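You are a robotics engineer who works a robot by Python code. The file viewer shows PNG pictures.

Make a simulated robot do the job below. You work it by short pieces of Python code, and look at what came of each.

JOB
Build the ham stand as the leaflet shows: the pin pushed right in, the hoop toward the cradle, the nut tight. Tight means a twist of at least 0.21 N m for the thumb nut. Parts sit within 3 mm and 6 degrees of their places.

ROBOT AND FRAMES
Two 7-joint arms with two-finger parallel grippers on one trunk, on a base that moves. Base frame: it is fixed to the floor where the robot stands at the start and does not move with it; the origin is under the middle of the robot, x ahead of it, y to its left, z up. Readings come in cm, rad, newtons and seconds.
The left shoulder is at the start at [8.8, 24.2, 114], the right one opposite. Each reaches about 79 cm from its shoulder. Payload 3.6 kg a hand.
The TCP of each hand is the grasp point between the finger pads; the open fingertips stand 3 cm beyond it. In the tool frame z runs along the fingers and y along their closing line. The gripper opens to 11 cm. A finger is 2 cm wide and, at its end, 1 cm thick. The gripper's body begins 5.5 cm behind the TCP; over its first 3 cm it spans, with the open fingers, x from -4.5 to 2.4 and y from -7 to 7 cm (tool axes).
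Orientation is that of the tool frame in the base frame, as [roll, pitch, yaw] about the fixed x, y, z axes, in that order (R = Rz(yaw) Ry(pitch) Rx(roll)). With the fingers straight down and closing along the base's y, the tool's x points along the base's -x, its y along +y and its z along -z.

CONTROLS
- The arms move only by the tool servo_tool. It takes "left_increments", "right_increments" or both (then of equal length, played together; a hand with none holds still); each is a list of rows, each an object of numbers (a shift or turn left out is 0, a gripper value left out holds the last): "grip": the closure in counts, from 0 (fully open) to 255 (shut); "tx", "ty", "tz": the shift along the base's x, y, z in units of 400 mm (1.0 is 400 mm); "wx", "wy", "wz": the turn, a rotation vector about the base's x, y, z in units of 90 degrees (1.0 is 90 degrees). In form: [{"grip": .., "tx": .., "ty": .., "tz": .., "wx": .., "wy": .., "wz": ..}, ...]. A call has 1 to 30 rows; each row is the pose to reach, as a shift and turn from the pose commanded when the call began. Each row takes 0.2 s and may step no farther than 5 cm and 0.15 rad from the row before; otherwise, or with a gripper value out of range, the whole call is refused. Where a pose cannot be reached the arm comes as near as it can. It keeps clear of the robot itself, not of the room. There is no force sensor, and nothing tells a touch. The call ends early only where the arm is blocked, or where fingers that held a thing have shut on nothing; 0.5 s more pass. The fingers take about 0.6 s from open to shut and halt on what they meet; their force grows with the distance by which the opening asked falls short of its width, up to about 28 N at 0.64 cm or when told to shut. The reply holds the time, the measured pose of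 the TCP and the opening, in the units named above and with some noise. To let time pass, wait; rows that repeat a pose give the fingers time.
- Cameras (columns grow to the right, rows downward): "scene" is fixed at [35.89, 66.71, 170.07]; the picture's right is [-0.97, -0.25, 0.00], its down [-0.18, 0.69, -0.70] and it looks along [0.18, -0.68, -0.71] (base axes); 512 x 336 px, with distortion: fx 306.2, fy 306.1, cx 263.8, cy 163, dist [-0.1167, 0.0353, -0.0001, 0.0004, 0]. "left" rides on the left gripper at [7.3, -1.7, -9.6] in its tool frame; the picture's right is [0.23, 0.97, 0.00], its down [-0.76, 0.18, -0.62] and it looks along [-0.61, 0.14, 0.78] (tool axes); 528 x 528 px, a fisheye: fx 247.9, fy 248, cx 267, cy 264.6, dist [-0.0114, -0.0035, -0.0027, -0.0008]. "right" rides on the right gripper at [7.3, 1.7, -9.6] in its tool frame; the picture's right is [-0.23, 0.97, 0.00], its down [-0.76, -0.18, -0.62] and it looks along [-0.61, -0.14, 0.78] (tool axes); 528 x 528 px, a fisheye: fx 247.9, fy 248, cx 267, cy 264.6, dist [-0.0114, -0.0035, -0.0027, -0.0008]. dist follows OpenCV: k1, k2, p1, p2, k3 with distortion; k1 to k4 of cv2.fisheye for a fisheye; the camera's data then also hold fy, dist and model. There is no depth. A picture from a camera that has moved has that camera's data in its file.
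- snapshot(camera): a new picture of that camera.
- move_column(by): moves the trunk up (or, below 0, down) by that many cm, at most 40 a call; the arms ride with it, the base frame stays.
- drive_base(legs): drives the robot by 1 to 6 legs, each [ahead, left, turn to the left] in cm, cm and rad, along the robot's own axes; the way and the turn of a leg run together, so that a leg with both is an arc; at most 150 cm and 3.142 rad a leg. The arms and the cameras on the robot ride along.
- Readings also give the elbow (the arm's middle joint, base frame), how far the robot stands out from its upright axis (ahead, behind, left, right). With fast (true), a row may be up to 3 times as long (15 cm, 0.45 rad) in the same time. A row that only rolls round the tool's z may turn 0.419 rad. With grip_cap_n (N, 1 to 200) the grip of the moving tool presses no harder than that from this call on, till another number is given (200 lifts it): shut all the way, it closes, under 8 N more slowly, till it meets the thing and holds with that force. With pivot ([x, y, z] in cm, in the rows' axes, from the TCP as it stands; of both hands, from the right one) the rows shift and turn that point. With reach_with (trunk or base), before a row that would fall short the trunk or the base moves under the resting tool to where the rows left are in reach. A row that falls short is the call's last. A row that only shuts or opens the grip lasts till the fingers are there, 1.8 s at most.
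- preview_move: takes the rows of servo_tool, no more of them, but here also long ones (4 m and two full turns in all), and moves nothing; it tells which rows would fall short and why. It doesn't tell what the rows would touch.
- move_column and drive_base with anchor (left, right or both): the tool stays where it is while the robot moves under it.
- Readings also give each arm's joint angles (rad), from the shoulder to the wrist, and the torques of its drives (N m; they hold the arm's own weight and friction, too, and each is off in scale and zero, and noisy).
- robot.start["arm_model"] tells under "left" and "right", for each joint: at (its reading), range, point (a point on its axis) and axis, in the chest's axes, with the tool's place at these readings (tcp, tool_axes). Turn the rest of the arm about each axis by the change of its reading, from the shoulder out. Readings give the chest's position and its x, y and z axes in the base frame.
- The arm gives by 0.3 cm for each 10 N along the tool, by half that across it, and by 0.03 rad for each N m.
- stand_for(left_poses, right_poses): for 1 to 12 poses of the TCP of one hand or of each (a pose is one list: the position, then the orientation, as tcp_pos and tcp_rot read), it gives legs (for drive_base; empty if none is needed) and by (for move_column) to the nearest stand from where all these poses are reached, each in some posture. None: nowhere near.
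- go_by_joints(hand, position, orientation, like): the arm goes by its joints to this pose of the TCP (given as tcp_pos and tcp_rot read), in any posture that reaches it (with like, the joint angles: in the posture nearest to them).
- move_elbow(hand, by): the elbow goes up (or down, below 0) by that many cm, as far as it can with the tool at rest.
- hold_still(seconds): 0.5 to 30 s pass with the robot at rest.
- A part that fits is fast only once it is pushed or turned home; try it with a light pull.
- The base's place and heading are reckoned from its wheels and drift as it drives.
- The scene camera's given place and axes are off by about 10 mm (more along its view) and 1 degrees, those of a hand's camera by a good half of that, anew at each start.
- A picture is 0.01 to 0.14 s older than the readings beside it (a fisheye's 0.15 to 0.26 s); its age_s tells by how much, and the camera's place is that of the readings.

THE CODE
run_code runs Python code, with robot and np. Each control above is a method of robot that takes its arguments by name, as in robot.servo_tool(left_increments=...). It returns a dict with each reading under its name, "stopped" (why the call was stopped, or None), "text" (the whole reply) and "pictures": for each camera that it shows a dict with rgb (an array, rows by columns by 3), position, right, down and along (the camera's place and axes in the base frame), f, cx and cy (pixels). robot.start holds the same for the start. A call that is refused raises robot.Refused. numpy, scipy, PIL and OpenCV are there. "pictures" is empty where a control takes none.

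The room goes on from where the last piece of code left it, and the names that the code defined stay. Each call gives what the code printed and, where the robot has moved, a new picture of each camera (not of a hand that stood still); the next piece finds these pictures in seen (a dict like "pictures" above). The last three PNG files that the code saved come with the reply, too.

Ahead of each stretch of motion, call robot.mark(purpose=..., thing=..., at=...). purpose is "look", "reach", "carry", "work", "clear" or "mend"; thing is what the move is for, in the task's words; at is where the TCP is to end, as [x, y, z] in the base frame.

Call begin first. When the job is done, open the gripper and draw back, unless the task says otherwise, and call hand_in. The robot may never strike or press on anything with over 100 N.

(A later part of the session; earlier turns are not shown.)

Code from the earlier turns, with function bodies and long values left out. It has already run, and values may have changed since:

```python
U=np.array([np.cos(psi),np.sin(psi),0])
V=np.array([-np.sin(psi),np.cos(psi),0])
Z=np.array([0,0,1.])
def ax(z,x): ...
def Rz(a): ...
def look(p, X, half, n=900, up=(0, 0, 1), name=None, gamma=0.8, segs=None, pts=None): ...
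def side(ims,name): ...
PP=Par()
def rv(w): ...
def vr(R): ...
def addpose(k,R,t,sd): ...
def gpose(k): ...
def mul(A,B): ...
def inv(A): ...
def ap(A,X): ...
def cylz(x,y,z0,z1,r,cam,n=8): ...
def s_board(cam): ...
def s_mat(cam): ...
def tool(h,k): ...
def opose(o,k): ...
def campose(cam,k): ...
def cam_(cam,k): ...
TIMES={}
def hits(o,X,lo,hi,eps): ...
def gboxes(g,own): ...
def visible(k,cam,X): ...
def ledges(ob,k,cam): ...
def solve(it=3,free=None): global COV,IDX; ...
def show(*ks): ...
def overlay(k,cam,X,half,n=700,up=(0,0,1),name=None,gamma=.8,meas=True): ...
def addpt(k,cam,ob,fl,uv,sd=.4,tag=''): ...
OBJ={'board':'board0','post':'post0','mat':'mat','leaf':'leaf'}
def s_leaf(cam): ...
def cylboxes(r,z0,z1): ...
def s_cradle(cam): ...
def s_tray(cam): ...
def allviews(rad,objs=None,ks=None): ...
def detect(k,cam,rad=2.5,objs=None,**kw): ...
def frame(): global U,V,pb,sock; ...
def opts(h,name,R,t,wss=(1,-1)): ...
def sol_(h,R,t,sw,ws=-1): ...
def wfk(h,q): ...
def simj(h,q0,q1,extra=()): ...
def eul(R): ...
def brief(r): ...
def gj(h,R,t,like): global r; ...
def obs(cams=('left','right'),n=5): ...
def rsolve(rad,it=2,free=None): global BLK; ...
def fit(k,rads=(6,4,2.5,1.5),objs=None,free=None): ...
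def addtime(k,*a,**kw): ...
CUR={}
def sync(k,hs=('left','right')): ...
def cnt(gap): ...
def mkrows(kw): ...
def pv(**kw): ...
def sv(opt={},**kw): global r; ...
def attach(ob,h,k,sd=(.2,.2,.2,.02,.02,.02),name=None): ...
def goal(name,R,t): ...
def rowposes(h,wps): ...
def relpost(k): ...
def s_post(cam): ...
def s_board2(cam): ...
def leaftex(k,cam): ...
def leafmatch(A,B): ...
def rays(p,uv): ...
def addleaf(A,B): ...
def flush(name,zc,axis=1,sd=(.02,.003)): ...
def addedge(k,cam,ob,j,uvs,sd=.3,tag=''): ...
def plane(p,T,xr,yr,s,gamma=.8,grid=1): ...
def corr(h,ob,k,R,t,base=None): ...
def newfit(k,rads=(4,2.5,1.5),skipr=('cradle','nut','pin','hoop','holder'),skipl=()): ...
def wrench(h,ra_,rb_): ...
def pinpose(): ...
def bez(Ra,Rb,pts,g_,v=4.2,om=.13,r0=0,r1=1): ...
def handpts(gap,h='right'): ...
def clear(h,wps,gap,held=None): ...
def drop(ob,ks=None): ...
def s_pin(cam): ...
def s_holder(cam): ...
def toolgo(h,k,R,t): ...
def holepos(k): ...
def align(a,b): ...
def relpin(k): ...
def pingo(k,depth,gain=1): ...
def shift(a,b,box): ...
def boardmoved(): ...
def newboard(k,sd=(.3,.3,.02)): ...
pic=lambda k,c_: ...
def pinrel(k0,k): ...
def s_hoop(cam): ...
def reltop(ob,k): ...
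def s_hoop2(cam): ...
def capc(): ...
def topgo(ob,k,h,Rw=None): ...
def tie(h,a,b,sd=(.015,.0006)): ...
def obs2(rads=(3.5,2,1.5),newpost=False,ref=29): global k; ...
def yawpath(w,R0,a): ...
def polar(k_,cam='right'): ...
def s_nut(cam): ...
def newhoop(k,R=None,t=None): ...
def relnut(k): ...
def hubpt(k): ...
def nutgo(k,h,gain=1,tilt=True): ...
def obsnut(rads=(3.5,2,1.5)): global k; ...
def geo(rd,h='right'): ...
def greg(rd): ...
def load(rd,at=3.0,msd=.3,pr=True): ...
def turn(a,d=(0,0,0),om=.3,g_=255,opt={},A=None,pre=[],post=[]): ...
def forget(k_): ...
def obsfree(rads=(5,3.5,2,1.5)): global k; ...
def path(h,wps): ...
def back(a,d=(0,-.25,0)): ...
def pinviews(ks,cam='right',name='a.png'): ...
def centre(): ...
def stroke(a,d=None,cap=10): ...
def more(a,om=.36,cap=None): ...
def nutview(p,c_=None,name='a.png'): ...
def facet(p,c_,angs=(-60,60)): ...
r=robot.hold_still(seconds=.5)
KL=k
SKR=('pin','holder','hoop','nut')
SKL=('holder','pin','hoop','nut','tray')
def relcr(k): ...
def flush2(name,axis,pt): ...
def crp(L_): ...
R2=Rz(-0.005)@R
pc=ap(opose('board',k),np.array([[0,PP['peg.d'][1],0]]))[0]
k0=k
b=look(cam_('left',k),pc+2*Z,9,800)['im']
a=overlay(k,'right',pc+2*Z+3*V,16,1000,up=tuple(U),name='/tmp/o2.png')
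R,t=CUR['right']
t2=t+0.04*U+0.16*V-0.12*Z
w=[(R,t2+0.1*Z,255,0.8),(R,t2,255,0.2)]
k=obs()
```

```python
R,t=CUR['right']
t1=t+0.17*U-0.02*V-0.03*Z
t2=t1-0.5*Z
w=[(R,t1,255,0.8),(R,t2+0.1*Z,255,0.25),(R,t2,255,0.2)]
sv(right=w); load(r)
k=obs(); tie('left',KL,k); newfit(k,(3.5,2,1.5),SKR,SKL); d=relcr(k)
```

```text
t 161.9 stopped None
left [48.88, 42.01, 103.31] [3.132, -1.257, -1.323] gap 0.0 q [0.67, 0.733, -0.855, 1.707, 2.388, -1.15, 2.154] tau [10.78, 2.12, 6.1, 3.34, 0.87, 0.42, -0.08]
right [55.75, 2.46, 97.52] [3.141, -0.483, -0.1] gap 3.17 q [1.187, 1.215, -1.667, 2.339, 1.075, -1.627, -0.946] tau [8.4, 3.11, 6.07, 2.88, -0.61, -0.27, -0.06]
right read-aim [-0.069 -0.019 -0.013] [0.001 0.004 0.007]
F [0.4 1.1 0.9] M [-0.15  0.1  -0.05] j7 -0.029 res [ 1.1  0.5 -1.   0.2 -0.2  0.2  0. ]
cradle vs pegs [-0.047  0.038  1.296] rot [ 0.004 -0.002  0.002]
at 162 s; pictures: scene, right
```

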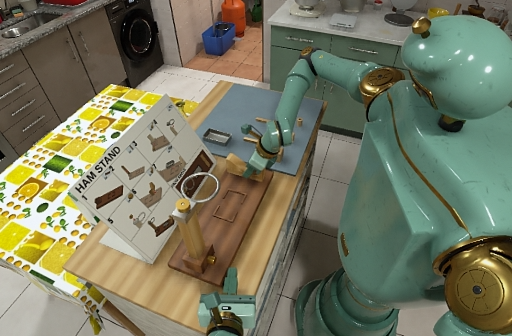

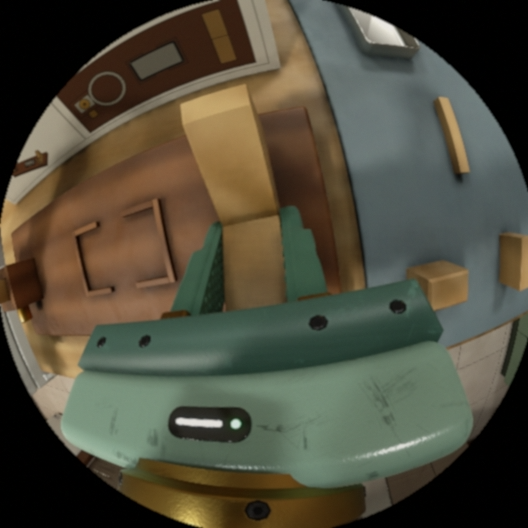

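```python
R,t=CUR['right']
t2=t+0.03*U-0.02*V-1.3*Z
w=[(R,t2+0.1*Z,255,0.35),(R,t2,255,0.2)]
sv(right=w); load(r)
k=obs(); tie('left',KL,k); newfit(k,(3.5,2,1.5),SKR,SKL); d=relcr(k)
a=overlay(k,'left',pc+2*Z,9,800)['im']; b=look(cam_('left',k),pc+2*Z,9,800)['im']
side([a,b],'/tmp/o1.png')
```

```text
t 163.0 stopped None
left [48.87, 42.01, 103.32] [3.132, -1.257, -1.323] gap 0.0 q [0.67, 0.733, -0.855, 1.707, 2.388, -1.15, 2.154] tau [10.48, 1.54, 6.26, 3.52, 0.86, 0.5, -0.05]
right [55.84, 2.31, 96.23] [3.141, -0.487, -0.1] gap 3.17 q [1.161, 1.206, -1.677, 2.314, 1.028, -1.599, -0.946] tau [7.71, 3.39, 4.76, 3.03, -0.42, -0.32, 0.02]
right read-aim [-0.007 -0.145 -0.003] [ 0.001 -0.     0.007]
F [-1.3  0.3 -1.4] M [-0.18 -0.28 -0.15] j7 0.051 res [ 0.2  0.8  0.3 -0.3  0.2  0.4 -0.2]
cradle vs pegs [ 0.033 -0.058  0.159] rot [ 0.007 -0.003  0.002]
at 163 s; pictures: scene, right, o1.png
```

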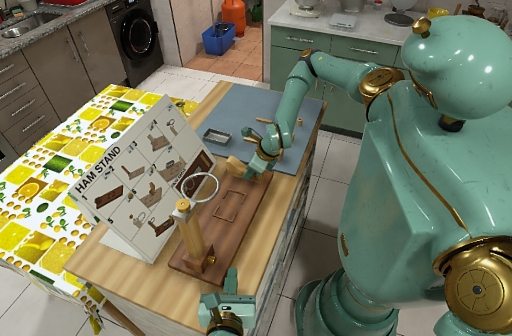

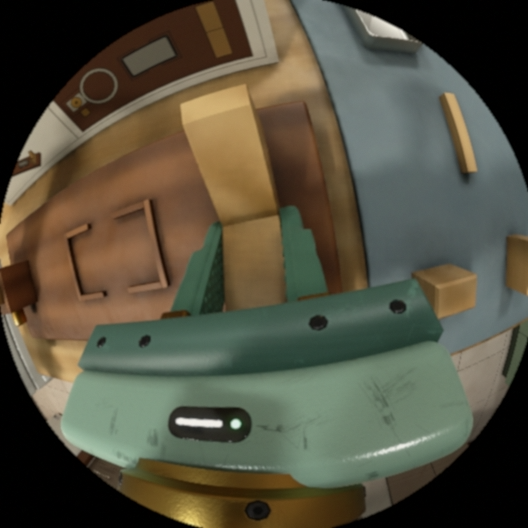

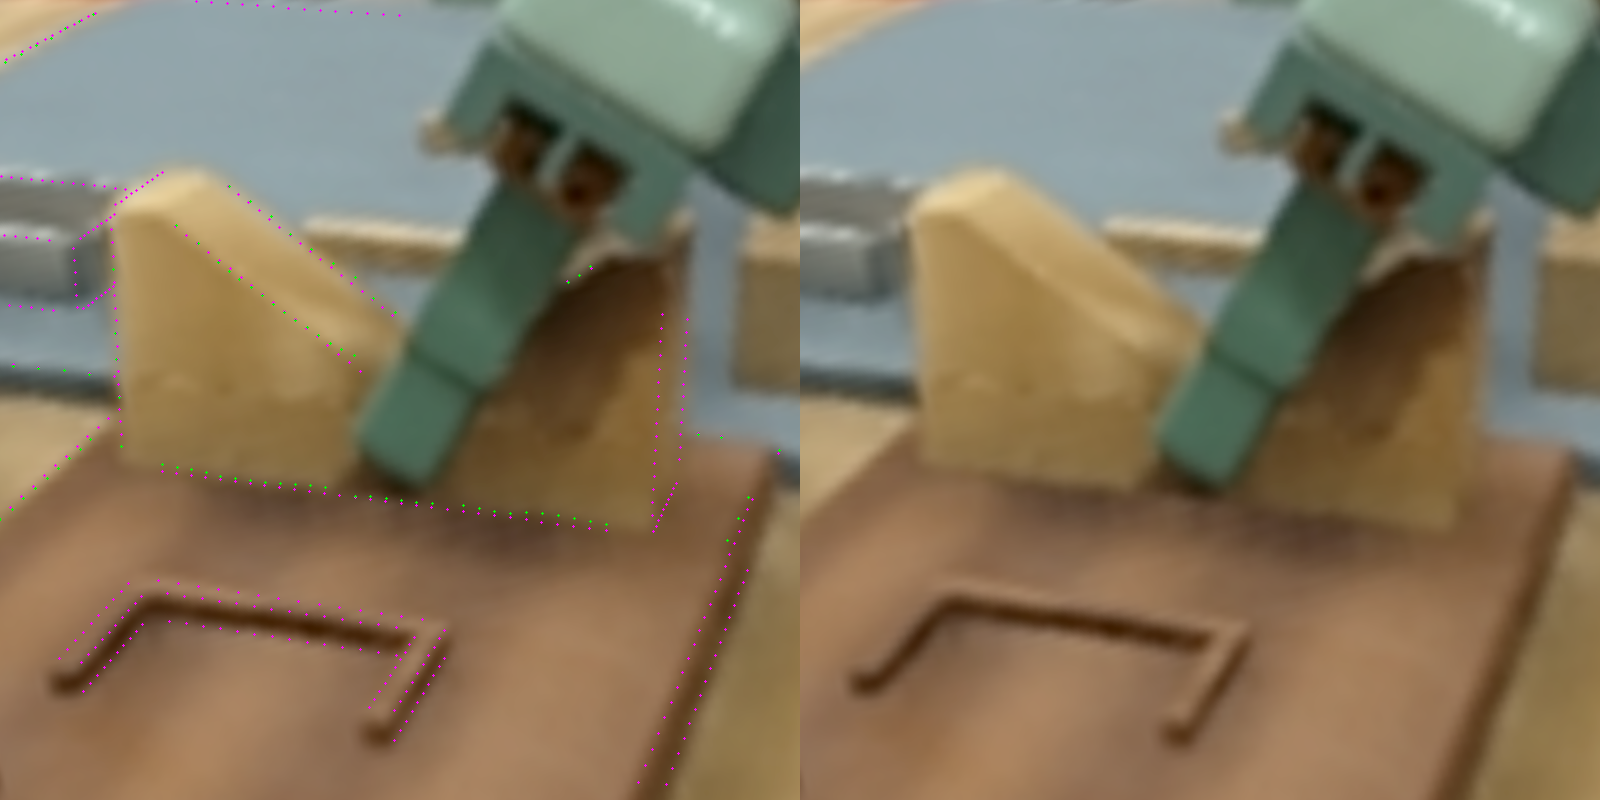

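```python
R,t=CUR['right']; tcr=t.copy()
print('fingertip z', ap(tool('right',k),np.array([[1,0,3.2],[-1,0,3.2]]))[:,2])
t2=t-0.8*Z
robot.mark(purpose='work',thing='cradle',at=[float(x) for x in t2])
w=[(R,t2+0.1*Z,255,0.25),(R,t2,255,0.2)]
sv(right=w); load(r)
k=obs(); tie('left',KL,k); newfit(k,(3.5,2,1.5),SKR,SKL); d=relcr(k)
a=overlay(k,'left',pc+2*Z,9,800)['im']; b=look(cam_('left',k),pc+2*Z,9,800)['im']
side([a,b],'/tmp/o1.png')
```

```text
fingertip z [94.134 93.201]
t 163.9 stopped None
left [48.79, 41.93, 103.26] [3.136, -1.258, -1.325] gap 0.0 q [0.67, 0.733, -0.855, 1.705, 2.388, -1.15, 2.154] tau [10.2, 1.5, 6.08, 3.66, 0.89, 0.51, -0.08]
right [55.82, 2.32, 96.22] [3.137, -0.489, -0.1] gap 3.17 q [1.157, 1.203, -1.676, 2.309, 1.025, -1.597, -0.948] tau [2.24, 1.56, 0.62, 0.81, 1.0, 0.99, 0.02]
right read-aim [-0.027 -0.135  0.787] [-0.003 -0.002  0.005]
F [  1.5   3.5 -20.7] M [-0.24 -0.14 -0.18] j7 0.051 res [ 0.9  0.9 -0.5 -0.  -0.   0.4 -0.1]
cradle vs pegs [ 0.07  -0.029  0.037] rot [ 0.003 -0.007  0.002]
at 164 s; pictures: scene, o1.png
```

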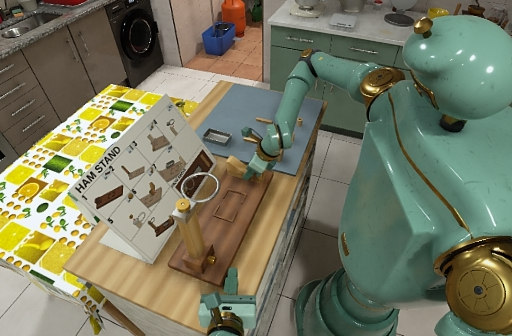

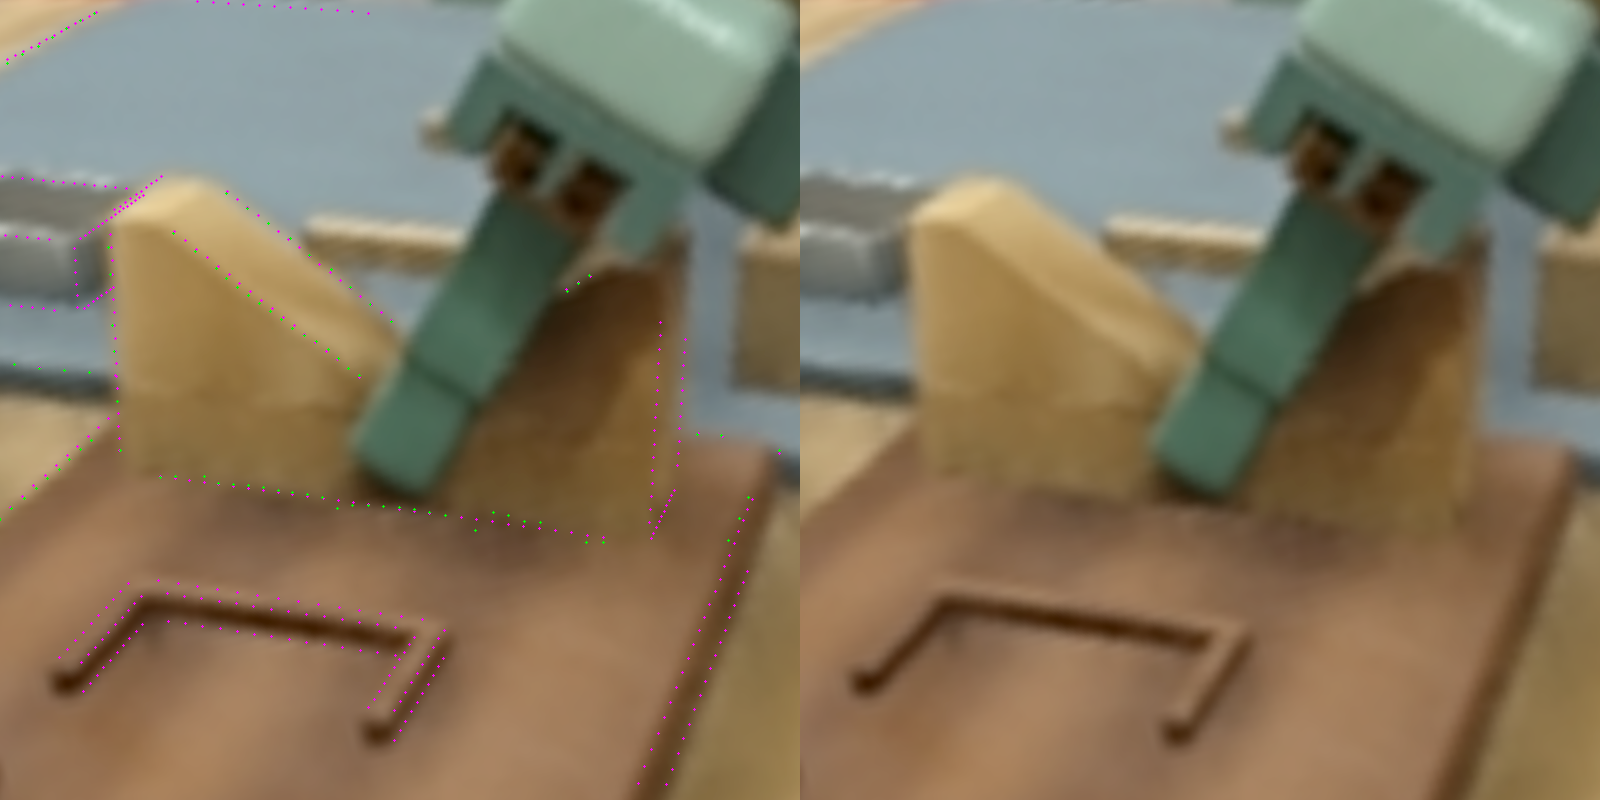

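```python
kpress=k
R,t=CUR['right']
t2=tcr+0.3*Z
robot.mark(purpose='work',thing='cradle',at=[float(x) for x in t2])
w=[(R,t2-0.05*Z,255,0.4),(R,t2,255,0.2)]
sv(right=w); load(r)
k=obs(); newfit(k,(3.5,2,1.5),SKR,SKL); d=relcr(k)
a=look(cam_('left',kpress),pc+2*Z,11,800)['im']; b=look(cam_('left',k),pc+2*Z,11,800)['im']
side([a,b],'/tmp/o1.png')
```

```text
t 164.9 stopped None
left [48.92, 41.93, 103.41] [3.133, -1.257, -1.323] gap 0.0 q [0.67, 0.735, -0.855, 1.707, 2.388, -1.15, 2.155] tau [10.81, 2.13, 6.11, 3.36, 0.88, 0.48, -0.09]
right [55.63, 2.56, 96.26] [3.137, -0.482, -0.1] gap 3.17 q [1.159, 1.204, -1.674, 2.316, 1.033, -1.604, -0.944] tau [9.07, 4.1, 6.03, 2.67, -0.52, -0.26, -0.06]
right read-aim [-0.217  0.105 -0.273] [-0.002  0.005  0.005]
F [ 1.2 -0.2  1.7] M [0.02 0.4  0.03] j7 -0.029 res [-0.2 -0.2 -0.6  0.5 -0.4 -0.2  0.2]
cradle vs pegs [-0.03   0.043  0.063] rot [ 0.004 -0.006  0.002]
at 165 s; pictures: scene, o1.png
```

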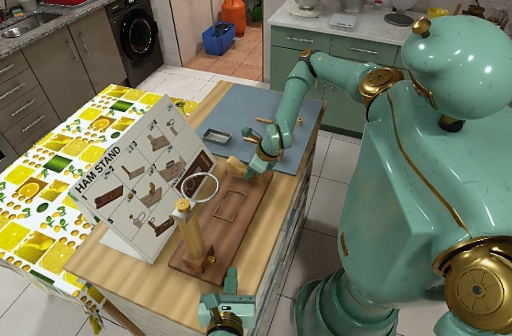

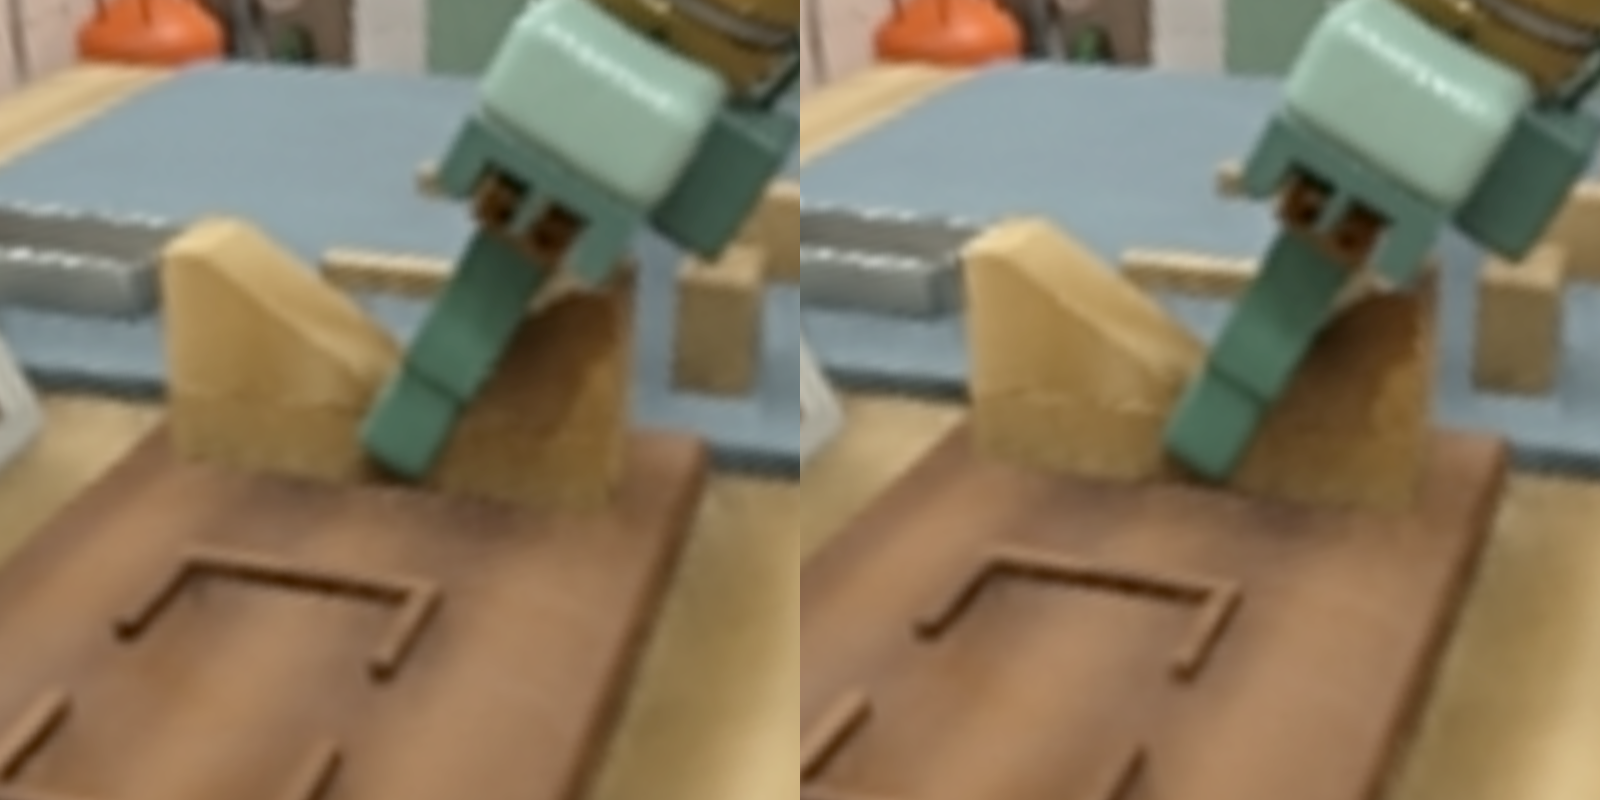

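```python
R,t=CUR['right']
t2=t+0.3*Z
w=[(R,t2-0.05*Z,255,0.4),(R,t2,255,0.2)]
sv(right=w); load(r)
k=obs(); tie('left',k-1,k); newfit(k,(3.5,2,1.5),SKR,SKL); d=relcr(k)
a=look(cam_('left',k-1),pc+2*Z,11,800)['im']; b=look(cam_('left',k),pc+2*Z,11,800)['im']
side([a,b],'/tmp/o1.png')
```

```text
t 165.7 stopped None
left [48.93, 41.92, 103.39] [3.131, -1.257, -1.323] gap 0.0 q [0.67, 0.733, -0.855, 1.707, 2.388, -1.15, 2.155] tau [10.8, 1.61, 5.91, 4.05, 0.86, 0.51, -0.11]
right [55.82, 2.44, 96.75] [3.138, -0.482, -0.1] gap 3.17 q [1.168, 1.208, -1.669, 2.321, 1.049, -1.609, -0.948] tau [9.22, 3.75, 6.02, 2.81, -0.57, -0.36, -0.04]
right read-aim [-0.027 -0.015 -0.083] [-0.001  0.005  0.005]
F [0.5 0.2 2.1] M [-0.11  0.25 -0.05] j7 -0.009 res [-0.4  0.3 -0.2  0.4 -0.4  0.1  0.1]
cradle vs pegs [0.05  0.039 0.436] rot [ 0.005 -0.002  0.003]
at 166 s; pictures: scene, right, o1.png
```

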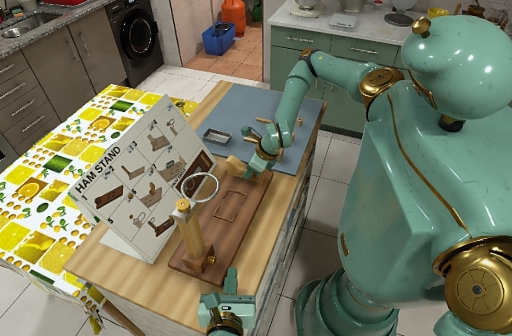

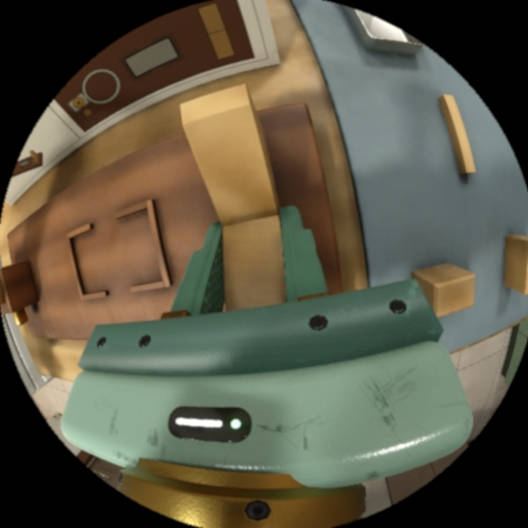

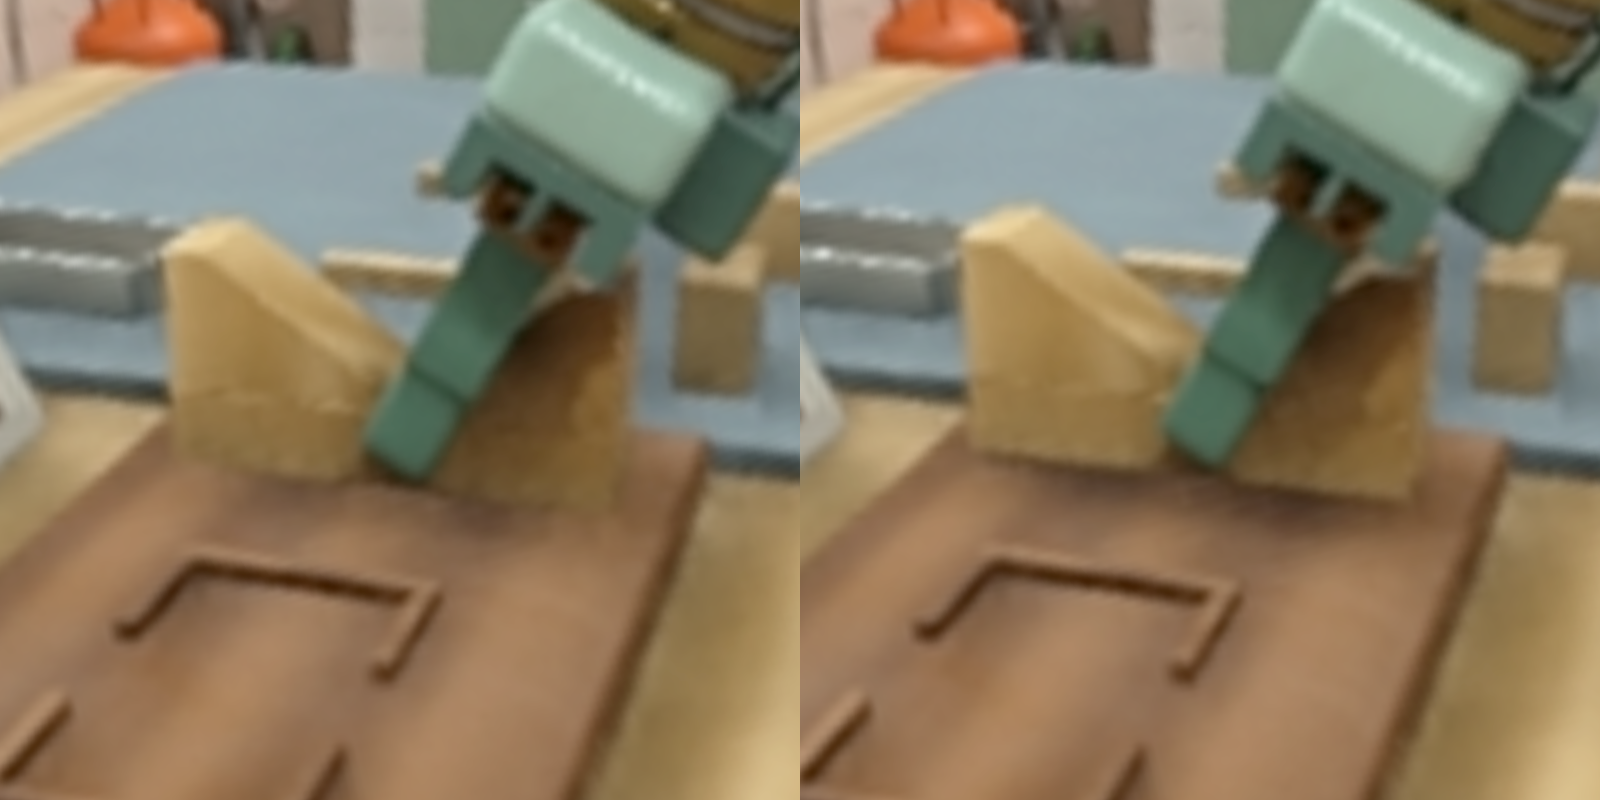

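```python
R,t=CUR['right']
t2=tcr-1.05*Z
robot.mark(purpose='work',thing='cradle',at=[float(x) for x in t2])
w=[(R,t2+0.1*Z,255,0.35),(R,t2,255,0.2)]
sv(right=w); load(r)
k=obs(); newfit(k,(3.5,2,1.5),SKR,SKL); d=relcr(k)
a=look(cam_('left',kpress),pc+2*Z,11,800)['im']; b=look(cam_('left',k),pc+2*Z,11,800)['im']
side([a,b],'/tmp/o1.png')
print(OBJ)
print({n:PP[n] for n in PP if 'tray' in n or 'frame' in n})
print(SKR,SKL)
```

```text
t 167.2 stopped None
left [48.8, 41.99, 103.24] [3.135, -1.258, -1.327] gap 0.0 q [0.67, 0.733, -0.855, 1.705, 2.388, -1.15, 2.154] tau [11.01, 1.9, 6.39, 3.86, 0.83, 0.47, -0.01]
right [55.79, 2.53, 96.11] [3.14, -0.497, -0.104] gap 3.18 q [1.143, 1.196, -1.674, 2.306, 1.007, -1.599, -0.934] tau [1.37, 1.47, -0.28, 0.97, 1.42, 1.15, -0.13]
right read-aim [-0.057  0.075  0.927] [-0.001 -0.01   0.002]
F [  0.5   3.1 -22.3] M [-0.26 -0.05 -0.03] j7 -0.099 res [ 0.6  0.9 -0.4  0.1 -0.1  0.4 -0.1]
cradle vs pegs [ 0.063  0.064 -0.155] rot [ 0.005 -0.014 -0.002]
{'board': 'board49', 'post': ('board', 'post.b49'), 'mat': 'mat', 'leaf': 'leaf', 'hoop': ('post', 'hoop.p49'), 'pin': ('board', 'pin.b'), 'nut': ('post', 'nut.p49'), 'cradle': ('right', 'cradle.h'), 'tray': 'tray0', 'holder': 'holder'}
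{'tray.d': array([9.74 , 5.273, 2.176]), 'tray0': array([ 74.213, -13.833,  90.941,   0.   ,   0.   ,  -0.036]), 'frame.d': array([-3.115,  5.684, 10.164,  0.471,  0.613,  1.728])}
('pin', 'holder', 'hoop', 'nut') ('holder', 'pin', 'hoop', 'nut', 'tray')
at 167 s; pictures: scene, right, o1.png
```

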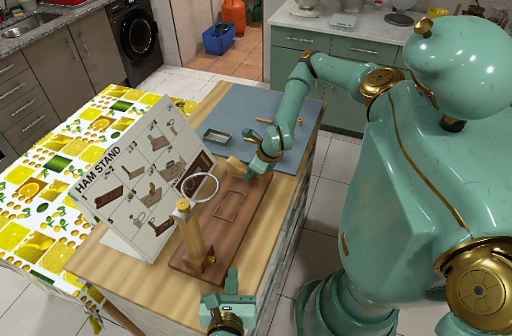

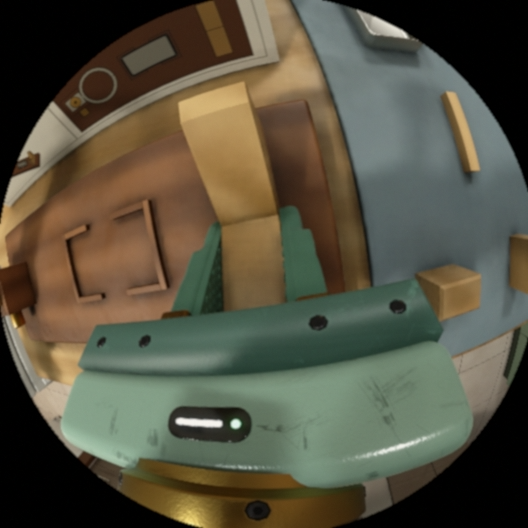

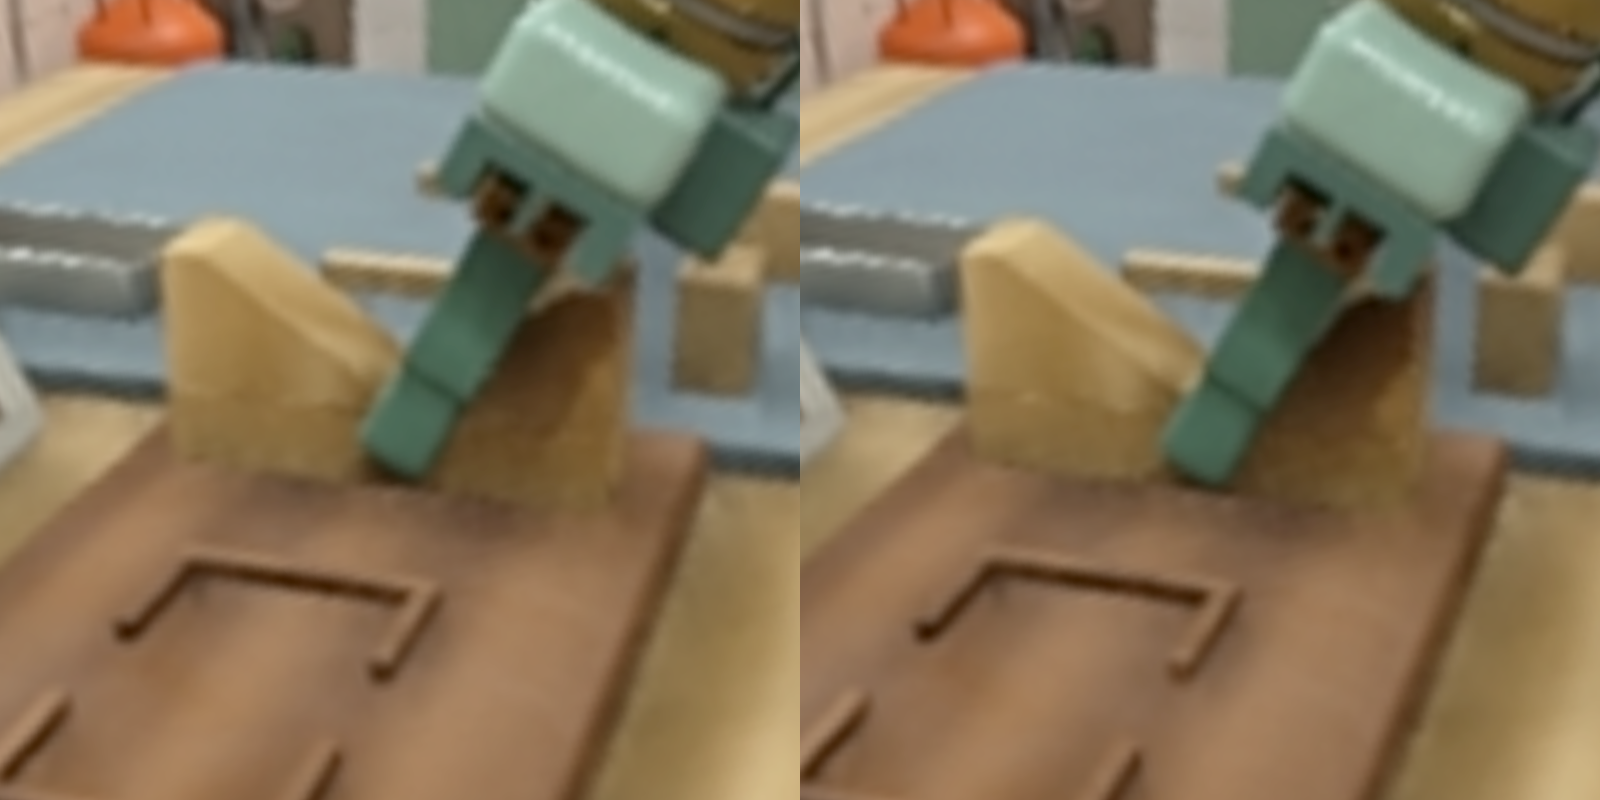

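```python
drop('cradle',[k]); 
T=mul(inv(opose('board',kpress)),opose('cradle',kpress)); addpose('cradle.b',Rz(np.pi/2),np.array([T[1][0],T[1][1],0]),(.1,.1,.05,.005,.005,.02)); OBJ['cradle']=('board','cradle.b')
TIMES[k]['obj']['cradle']=OBJ['cradle']; rsolve(1.5,2,None)
Rtr,ttr=gpose('tray0'); print(Rtr,ttr,U)
Rb,tb=opose('board',k); frc=ap((Rb,tb),np.array([[0,PP['frame.d'][0],0]]))[0]; print(frc,Rb)
ex=Rtr[:,0]*np.sign(Rtr[:,0]@U)
for lean in (-10,0,10,20,30):
    a=np.radians(lean)
    Rg=ax(-Z*np.cos(a)+ex*np.sin(a),ex); tg=ttr+Z*(0.3+abs(np.sin(a)))-3.2*Rg[:,2]
    opts('right',f'grasp {lean}',Rg,tg,(-1,)); 
    for s in (-1,1):
        e2=s*Rb[:,1]
        Rp=ax(-Z*np.cos(a)+e2*np.sin(a),e2); tp=frc+Z*(0.3+abs(np.sin(a)))-3.2*Rp[:,2]
        opts('right',f' place {s}',Rp,tp,(-1,))
        C0=CUR['right']; CUR['right']=(Rp,tp+4*Z); clear('right',[(Rp,tp,100,2)],6.5); CUR['right']=C0
print([j['range'] for j in robot.start['arm_model']['right']['joints']] if 'joints' in robot.start['arm_model']['right'] else robot.start['arm_model']['right'])
```

```text
[[ 0.992  0.125  0.   ]
 [-0.125  0.992  0.   ]
 [ 0.     0.     1.   ]] [ 74.215 -13.833  90.941] [ 0.994 -0.108  0.   ]
[59.061 15.146 92.364] [[ 0.994  0.109  0.   ]
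 [-0.109  0.994  0.   ]
 [ 0.     0.     1.   ]]
grasp -10       | 2222222222222221..... sw   0 m 0.21   1.1   0.5   0.3   0.5   0.8  -2.2  -2.5
 place -1       | ....135666666420..... sw  50 m 0.66   0.6   0.6  -0.7   1.9   1.7  -2.1   0.3
{'board': 0.5, 'post': 14.4, 'leaf': 8.9, 'hoop': 6.2, 'pin': 17.0, 'nut': 16.2, 'cradle': 4.0, 'tray': 19.0, 'holder': 34.6, 'left': 20.1, 'zmin': 92.9}
 place 1        | .......1444332210.... sw  65 m 0.51   1.0   0.6  -1.1   1.7   1.9  -2.4  -2.5
{'board': 0.5, 'post': 4.1, 'leaf': 8.9, 'hoop': 0.0, 'pin': 9.1, 'nut': 8.2, 'cradle': 9.3, 'tray': 24.2, 'holder': 43.6, 'left': 13.5, 'zmin': 92.9}
grasp 0         | 3456666666666641..... sw  20 m 0.67   0.8   0.6   0.1   1.0   1.1  -2.2  -2.3
 place -1       | .....02467777531..... sw  65 m 0.73   0.9   0.7  -1.0   1.8   1.7  -2.1   0.5
{'board': 0.5, 'post': 12.2, 'leaf': 8.9, 'hoop': 2.8, 'pin': 15.2, 'nut': 12.7, 'cradle': 5.9, 'tray': 21.1, 'holder': 36.9, 'left': 18.6, 'zmin': 92.9}
 place 1        | .....02333222110..... sw  50 m 0.39   0.7   0.5  -0.8   1.8   1.7  -2.4  -2.6
{'board': 0.5, 'post': 6.8, 'leaf': 8.9, 'hoop': 2.8, 'pin': 11.7, 'nut': 9.1, 'cradle': 7.5, 'tray': 22.5, 'holder': 41.9, 'left': 15.2, 'zmin': 92.9}
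grasp 10        | 2355677888887630..... sw  75 m 0.83   0.8   1.0  -0.8   1.2   1.6  -1.6  -2.2
 place -1       | .......1467875310.... sw  85 m 0.83   1.3   0.6  -1.5   1.7   1.9  -2.0   0.6
{'board': 0.5, 'post': 8.1, 'leaf': 8.9, 'hoop': 0.0, 'pin': 13.6, 'nut': 8.2, 'cradle': 8.2, 'tray': 23.5, 'holder': 39.5, 'left': 16.5, 'zmin': 92.9}
 place 1        | ....12211111000...... sw  25 m 0.23   0.5   0.3  -0.3   1.9   1.6  -2.6  -2.8
{'board': 0.5, 'post': 9.0, 'leaf': 8.9, 'hoop': 2.2, 'pin': 14.5, 'nut': 10.9, 'cradle': 5.9, 'tray': 21.0, 'holder': 40.4, 'left': 17.2, 'zmin': 92.9}
grasp 20        | 124566788899952...... sw 100 m 0.95   1.2   1.2  -1.6   1.4   1.5  -1.1  -2.1
 place -1       | ........035775320.... sw  95 m 0.83   1.4   0.5  -1.7   1.6   2.0  -2.0   0.6
{'board': 0.5, 'post': 3.7, 'leaf': 8.9, 'hoop': 0.0, 'pin': 12.1, 'nut': 3.8, 'cradle': 10.6, 'tray': 25.2, 'holder': 42.2, 'left': 14.2, 'zmin': 92.9}
 place 1        | ..000................ sw   5 m 0.00   0.3   0.1   0.0   1.9   1.6  -2.7  -3.0
{'board': 0.5, 'post': 11.3, 'leaf': 8.9, 'hoop': 3.6, 'pin': 17.3, 'nut': 13.5, 'cradle': 4.4, 'tray': 19.5, 'holder': 37.8, 'left': 19.5, 'zmin': 92.9}
grasp 30        | 012456778999951...... sw  70 m 0.93   0.3   1.1  -0.4   1.6   1.1  -1.3  -2.1
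 place -1       | ..........2565320.... sw 100 m 0.70   1.5   0.4  -1.8   1.4   2.2  -2.2   0.7
{'board': 0.5, 'post': 0.0, 'leaf': 8.8, 'hoop': 0.0, 'pin': 10.4, 'nut': 0.0, 'cradle': 10.7, 'tray': 25.4, 'holder': 44.9, 'left': 11.4, 'zmin': 92.8}
 place 1        | .............00...... sw 125 m 0.08   1.9   0.9  -2.5   1.9   1.8  -0.4   2.9
{'board': 0.5, 'post': 13.9, 'leaf': 8.9, 'hoop': 6.1, 'pin': 17.7, 'nut': 15.6, 'cradle': 2.8, 'tray': 17.9, 'holder': 34.4, 'left': 22.0, 'zmin': 92.8}
{'at': [2.5049, 0.97075, -1.44478, 2.0368, -1.90136, 2.63632, -2.97142], 'range': [[-1.15192, 2.96706], [-0.40143, 2.56563], [-2.56563, 2.56563], [0.03491, 2.51327], [-2.86234, 2.86234], [-2.86234, 2.86234], [-3.00197, 3.00197]], 'point': [[1.94, -17.36, 0.02], [1.94, -24.16, 0.02], [5.08, -31.88, 4.27], [13.53, -48.27, 16.33], [16.69, -41.66, 22.63], [20.48, -24.6, 31.46], [21.52, -24.6, 26.06]], 'axis': [[0.0, -1.0, 0.0001], [0.8044, -0.0001, -0.5941], [0.3355, -0.8253, 0.4543], [-0.8596, -0.0709, 0.506], [0.1936, 0.8713, 0.4509], [-0.0489, 0.8534, -0.5189], [0.1899, 0.0, -0.9818]], 'slides': [False, False, False, False, False, False, False], 'tcp': [24.09, -24.6, 12.81], 'tool_axes': [[-0.9818, 0.0001, -0.1899], [0.0001, 1.0, 0.0], [0.1899, 0.0, -0.9818]]}
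at 167 s; pictures: none, as the robot has not moved
```

```python
LEAN=np.radians(-5)
def traygrasp():
    Rtr,ttr=gpose('tray0'); ex=Rtr[:,0]
    Rg=ax(-Z*np.cos(LEAN)+ex*np.sin(LEAN),ex); tg=ttr+Z*0.45-3.2*Rg[:,2]+0.06*Rg[:,1]
    return Rg,tg
Rg,tg=traygrasp()
R,t=CUR['right']; t0=tcr-0.2*Z
tpre=tg+5.5*Z
w0=[(R,t0,255,0.5),(R,t0,cnt(5.5),1)]
w1=[(R,t0+2*Z,cnt(6.5),2)]+bez(R,Rg,[t0+2*Z,t0+12*Z,tpre+9*Z+3*V-6*U,tpre+0.3*Z],cnt(7.8),v=3.8,r0=0.1,r1=0.9)+[(Rg,tpre,cnt(7.8),0.4)]
pv(right=w0+w1)
clear('right',w1,6.5); clear('right',w1,7.8)
for x in w1: print(x[1])
```

```text
[14] every row is in reach
{'board': 1.1, 'post': 23.4, 'leaf': 3.6, 'hoop': 14.5, 'pin': 25.0, 'nut': 24.8, 'cradle': 1.6, 'tray': 3.9, 'holder': 26.3, 'left': 28.2, 'zmin': 93.5}
{'board': 1.1, 'post': 23.4, 'leaf': 3.6, 'hoop': 14.5, 'pin': 25.0, 'nut': 24.8, 'cradle': 1.9, 'tray': 4.1, 'holder': 26.3, 'left': 28.2, 'zmin': 93.5}
[55.847  2.455 98.033]
[ 56.408   1.908 101.34 ]
[ 58.022   0.353 103.9  ]
[ 60.23   -1.745 105.452]
[ 62.678  -4.031 106.171]
[ 65.209  -6.341 106.223]
[ 67.742  -8.587 105.678]
[ 70.204 -10.683 104.543]
[ 72.501 -12.517 102.785]
[ 74.484 -13.928 100.379]
[ 74.484 -13.928 100.079]
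at 167 s; pictures: scene
```

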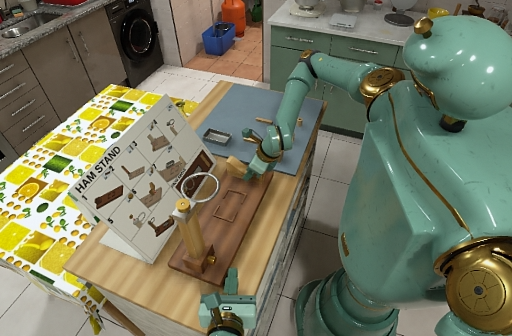

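```python
robot.mark(purpose='clear',thing='cradle',at=[float(x) for x in t0+3*Z])
sv(right=[(R,t0,255,0.5),(R,t0,cnt(6.0),1),(R,t0+3*Z,cnt(7),2)])
robot.mark(purpose='reach',thing='tray',at=[float(x) for x in tg])
w1=bez(R,Rg,[t0+3*Z,t0+12*Z,tpre+8*Z+1.5*V-6*U,tpre+0.3*Z],cnt(7.8),v=3.8,r0=0.1,r1=0.9)+[(Rg,tpre,cnt(7.8),0.4)]
c_=clear('right',w1,7.0)
if not r['stopped'] and c_['cradle']>1.2 and c_['leaf']>3:
    sv(right=w1)
    k=obs(); newfit(k,(4,2.5,1.5),SKR,SKL); print(gpose('tray0'),PP['tray.d']); relcr(k)
    a=overlay(k,'right',ttr+Z,8,800,up=tuple(U))['im']; b=look(cam_('right',k),ttr+Z,8,800,up=tuple(U))['im']; side([a,b],'/tmp/o1.png')
    a=overlay(k,'left',ttr+4*Z,12,800)['im']; b=look(cam_('left',k),pc+2*Z,11,800)['im']; side([a,b],'/tmp/o2.png')
```

```text
t 168.9 stopped None
left [48.83, 41.89, 103.35] [3.13, -1.257, -1.322] gap 0.0 q [0.67, 0.733, -0.855, 1.705, 2.388, -1.15, 2.154] tau [10.41, 1.97, 6.07, 3.91, 0.87, 0.45, -0.02]
right [55.82, 2.5, 98.85] [3.137, -0.487, -0.103] gap 6.97 q [1.23, 1.225, -1.67, 2.36, 1.121, -1.655, -0.937] tau [7.82, 2.68, 5.65, 2.28, -0.46, -0.36, -0.05]
right read-aim [-0.027  0.045 -0.183] [-0.003  0.     0.002]
{'board': 7.0, 'post': 24.1, 'leaf': 3.6, 'hoop': 14.7, 'pin': 27.3, 'nut': 24.9, 'cradle': 3.4, 'tray': 4.0, 'holder': 26.7, 'left': 29.5, 'zmin': 97.0}
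t 171.2 stopped None
left [48.86, 41.9, 103.34] [3.13, -1.257, -1.322] gap 0.0 q [0.672, 0.735, -0.855, 1.709, 2.386, -1.15, 2.157] tau [10.57, 1.3, 6.33, 3.18, 0.97, 0.47, -0.07]
right [74.32, -14.05, 100.35] [-3.139, 0.092, -0.126] gap 7.79 q [1.403, 0.988, -1.503, 0.929, 2.129, -1.773, -2.231] tau [14.07, 3.21, 5.25, 0.78, -0.1, 0.0, 0.04]
right read-aim [-0.164 -0.122  0.271] [ 0.003  0.004 -0.001]
(array([[ 0.992,  0.127,  0.   ],
       [-0.127,  0.992,  0.   ],
       [ 0.   ,  0.   ,  1.   ]]), array([ 74.179, -13.831,  90.952])) [9.691 5.261 2.182]
cradle vs pegs [ 0.087 -0.036  0.02 ] rot [-0.001 -0.001 -0.005]
at 171 s; pictures: scene, right, o1.png, o2.png
```

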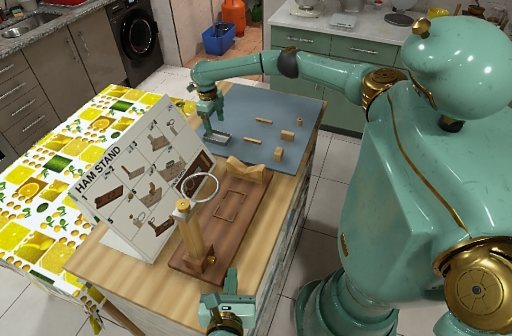

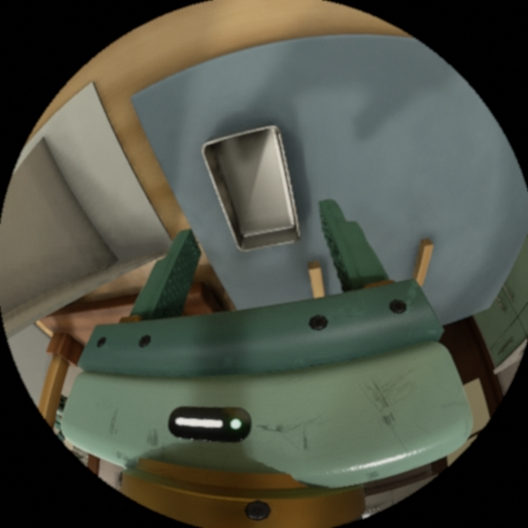

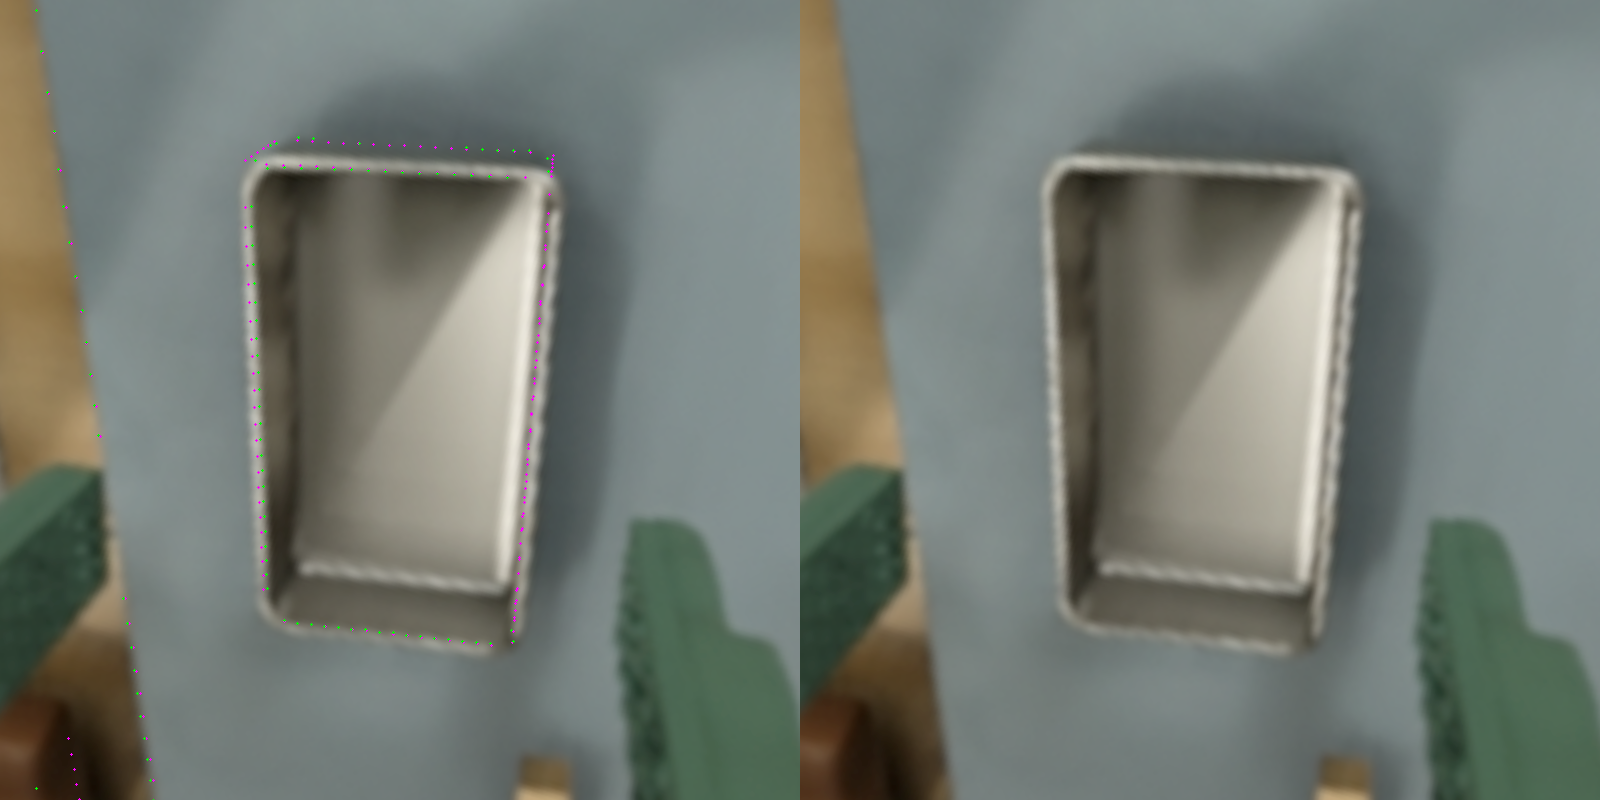

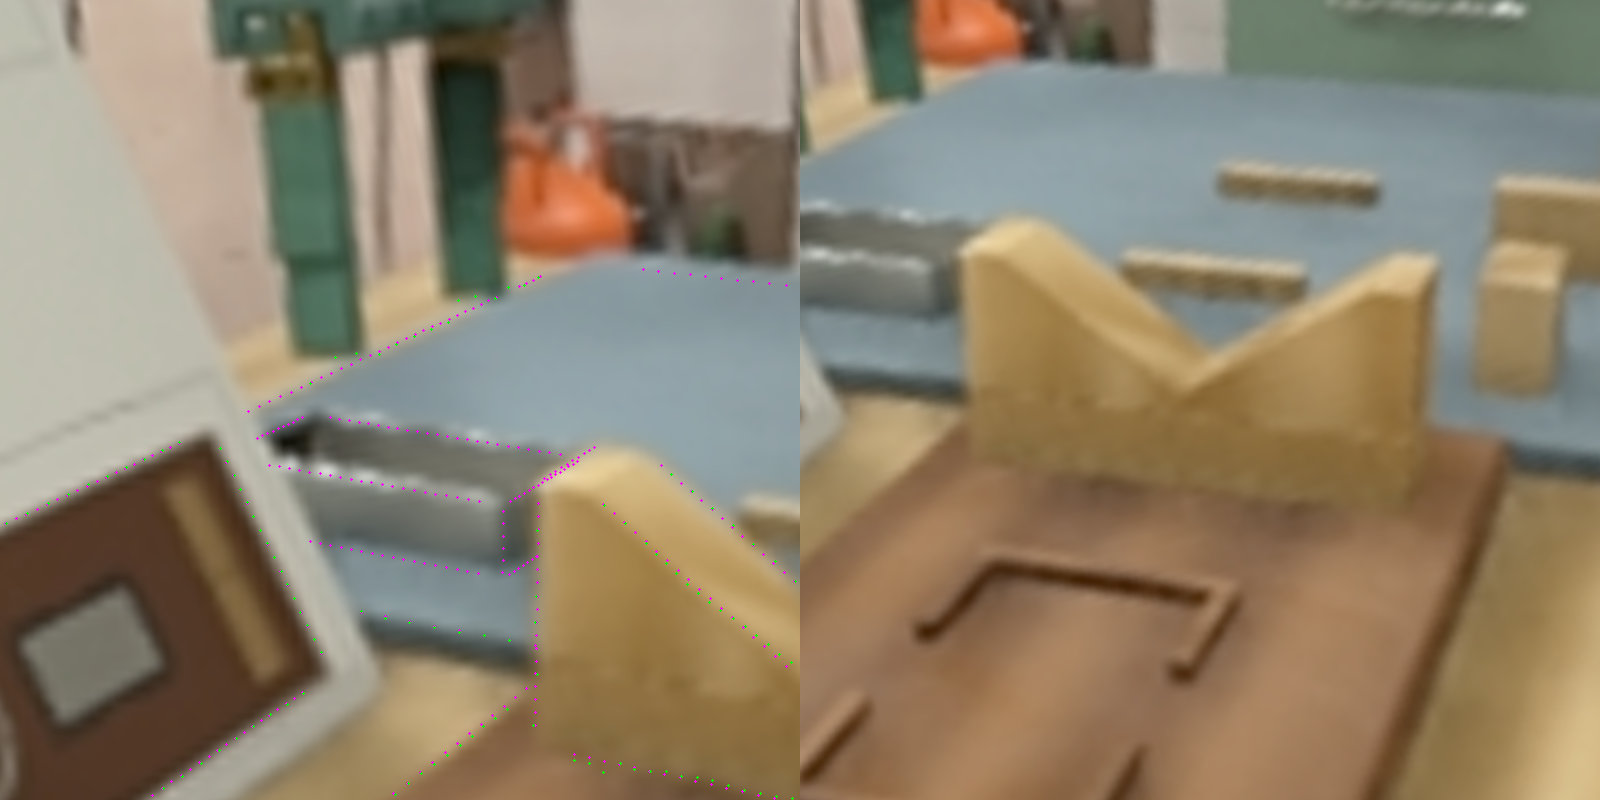

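```python
Rg,tg=traygrasp(); Rc,tc=toolgo('right',k,Rg,tg); print(tg,tc,vr(Rc@Rg.T),tool('right',k)[1])
tc=0.3*tg+0.7*tc; tc[2]=max(tc[2],tg[2]-0.2)
w=[(Rc,tc+1.0*Z,cnt(7.4),2.4),(Rc,tc+0.1*Z,cnt(7.0),1),(Rc,tc,cnt(6.6),1),(Rc,tc,255,1)]
txt=robot.preview_move(**mkrows(dict(right=w)))['text']; print(txt); c_=clear('right',w,7.4)
kpre=k
if 'every row' in txt and c_['leaf']>2:
    sv(dict(grip_cap_n=18),right=w); load(r)
    k=obs(); newfit(k,(4,2.5,1.5),SKR+('tray',),SKL)
    print(mul(inv(tool('right',k)),gpose('tray0')))
    a=overlay(k,'right',ttr+Z,8,800,up=tuple(U))['im']; b=look(cam_('right',k),ttr+Z,8,800,up=tuple(U))['im']; side([a,b],'/tmp/o1.png')
    a=overlay(k,'left',ttr+2*Z,8,800)['im']; b=look(cam_('left',k),ttr+2*Z,8,800)['im']; side([a,b],'/tmp/o2.png')
```

```text
[ 74.448 -13.926  94.59 ] [ 74.43  -13.754  94.307] [-0.005 -0.009  0.002] [ 74.504 -14.1   100.361]
every row is in reach
{'board': 10.3, 'post': 39.7, 'leaf': 3.4, 'hoop': 30.3, 'pin': 41.5, 'nut': 41.1, 'cradle': 10.0, 'tray': 1.0, 'holder': 26.1, 'left': 49.8, 'zmin': 91.3}
t 172.8 stopped None
left [48.85, 41.88, 103.34] [3.13, -1.257, -1.322] gap 0.0 q [0.672, 0.735, -0.855, 1.709, 2.386, -1.15, 2.157] tau [10.53, 1.76, 6.04, 3.8, 0.8, 0.52, -0.03]
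right [74.41, -13.83, 94.35] [3.141, 0.079, -0.126] gap 5.48 q [1.278, 0.915, -1.477, 0.813, 2.053, -1.618, -2.346] tau [14.72, 4.03, 4.74, -0.13, -0.01, -0.15, 0.01]
right read-aim [-0.025 -0.024 -0.042] [ 0.004  0.001 -0.001]
F [ 0.  -0.2  0.8] M [ 0.    0.15 -0.04] j7 0.042 res [-0.8  0.8  1.   1.2 -0.3  0.1  0.1]
(array([[ 0.997, -0.001, -0.079],
       [-0.001, -1.   ,  0.002],
       [-0.079, -0.002, -0.997]]), array([-0.069, -0.107,  3.333]))
at 173 s; pictures: scene, right, o1.png, o2.png
```

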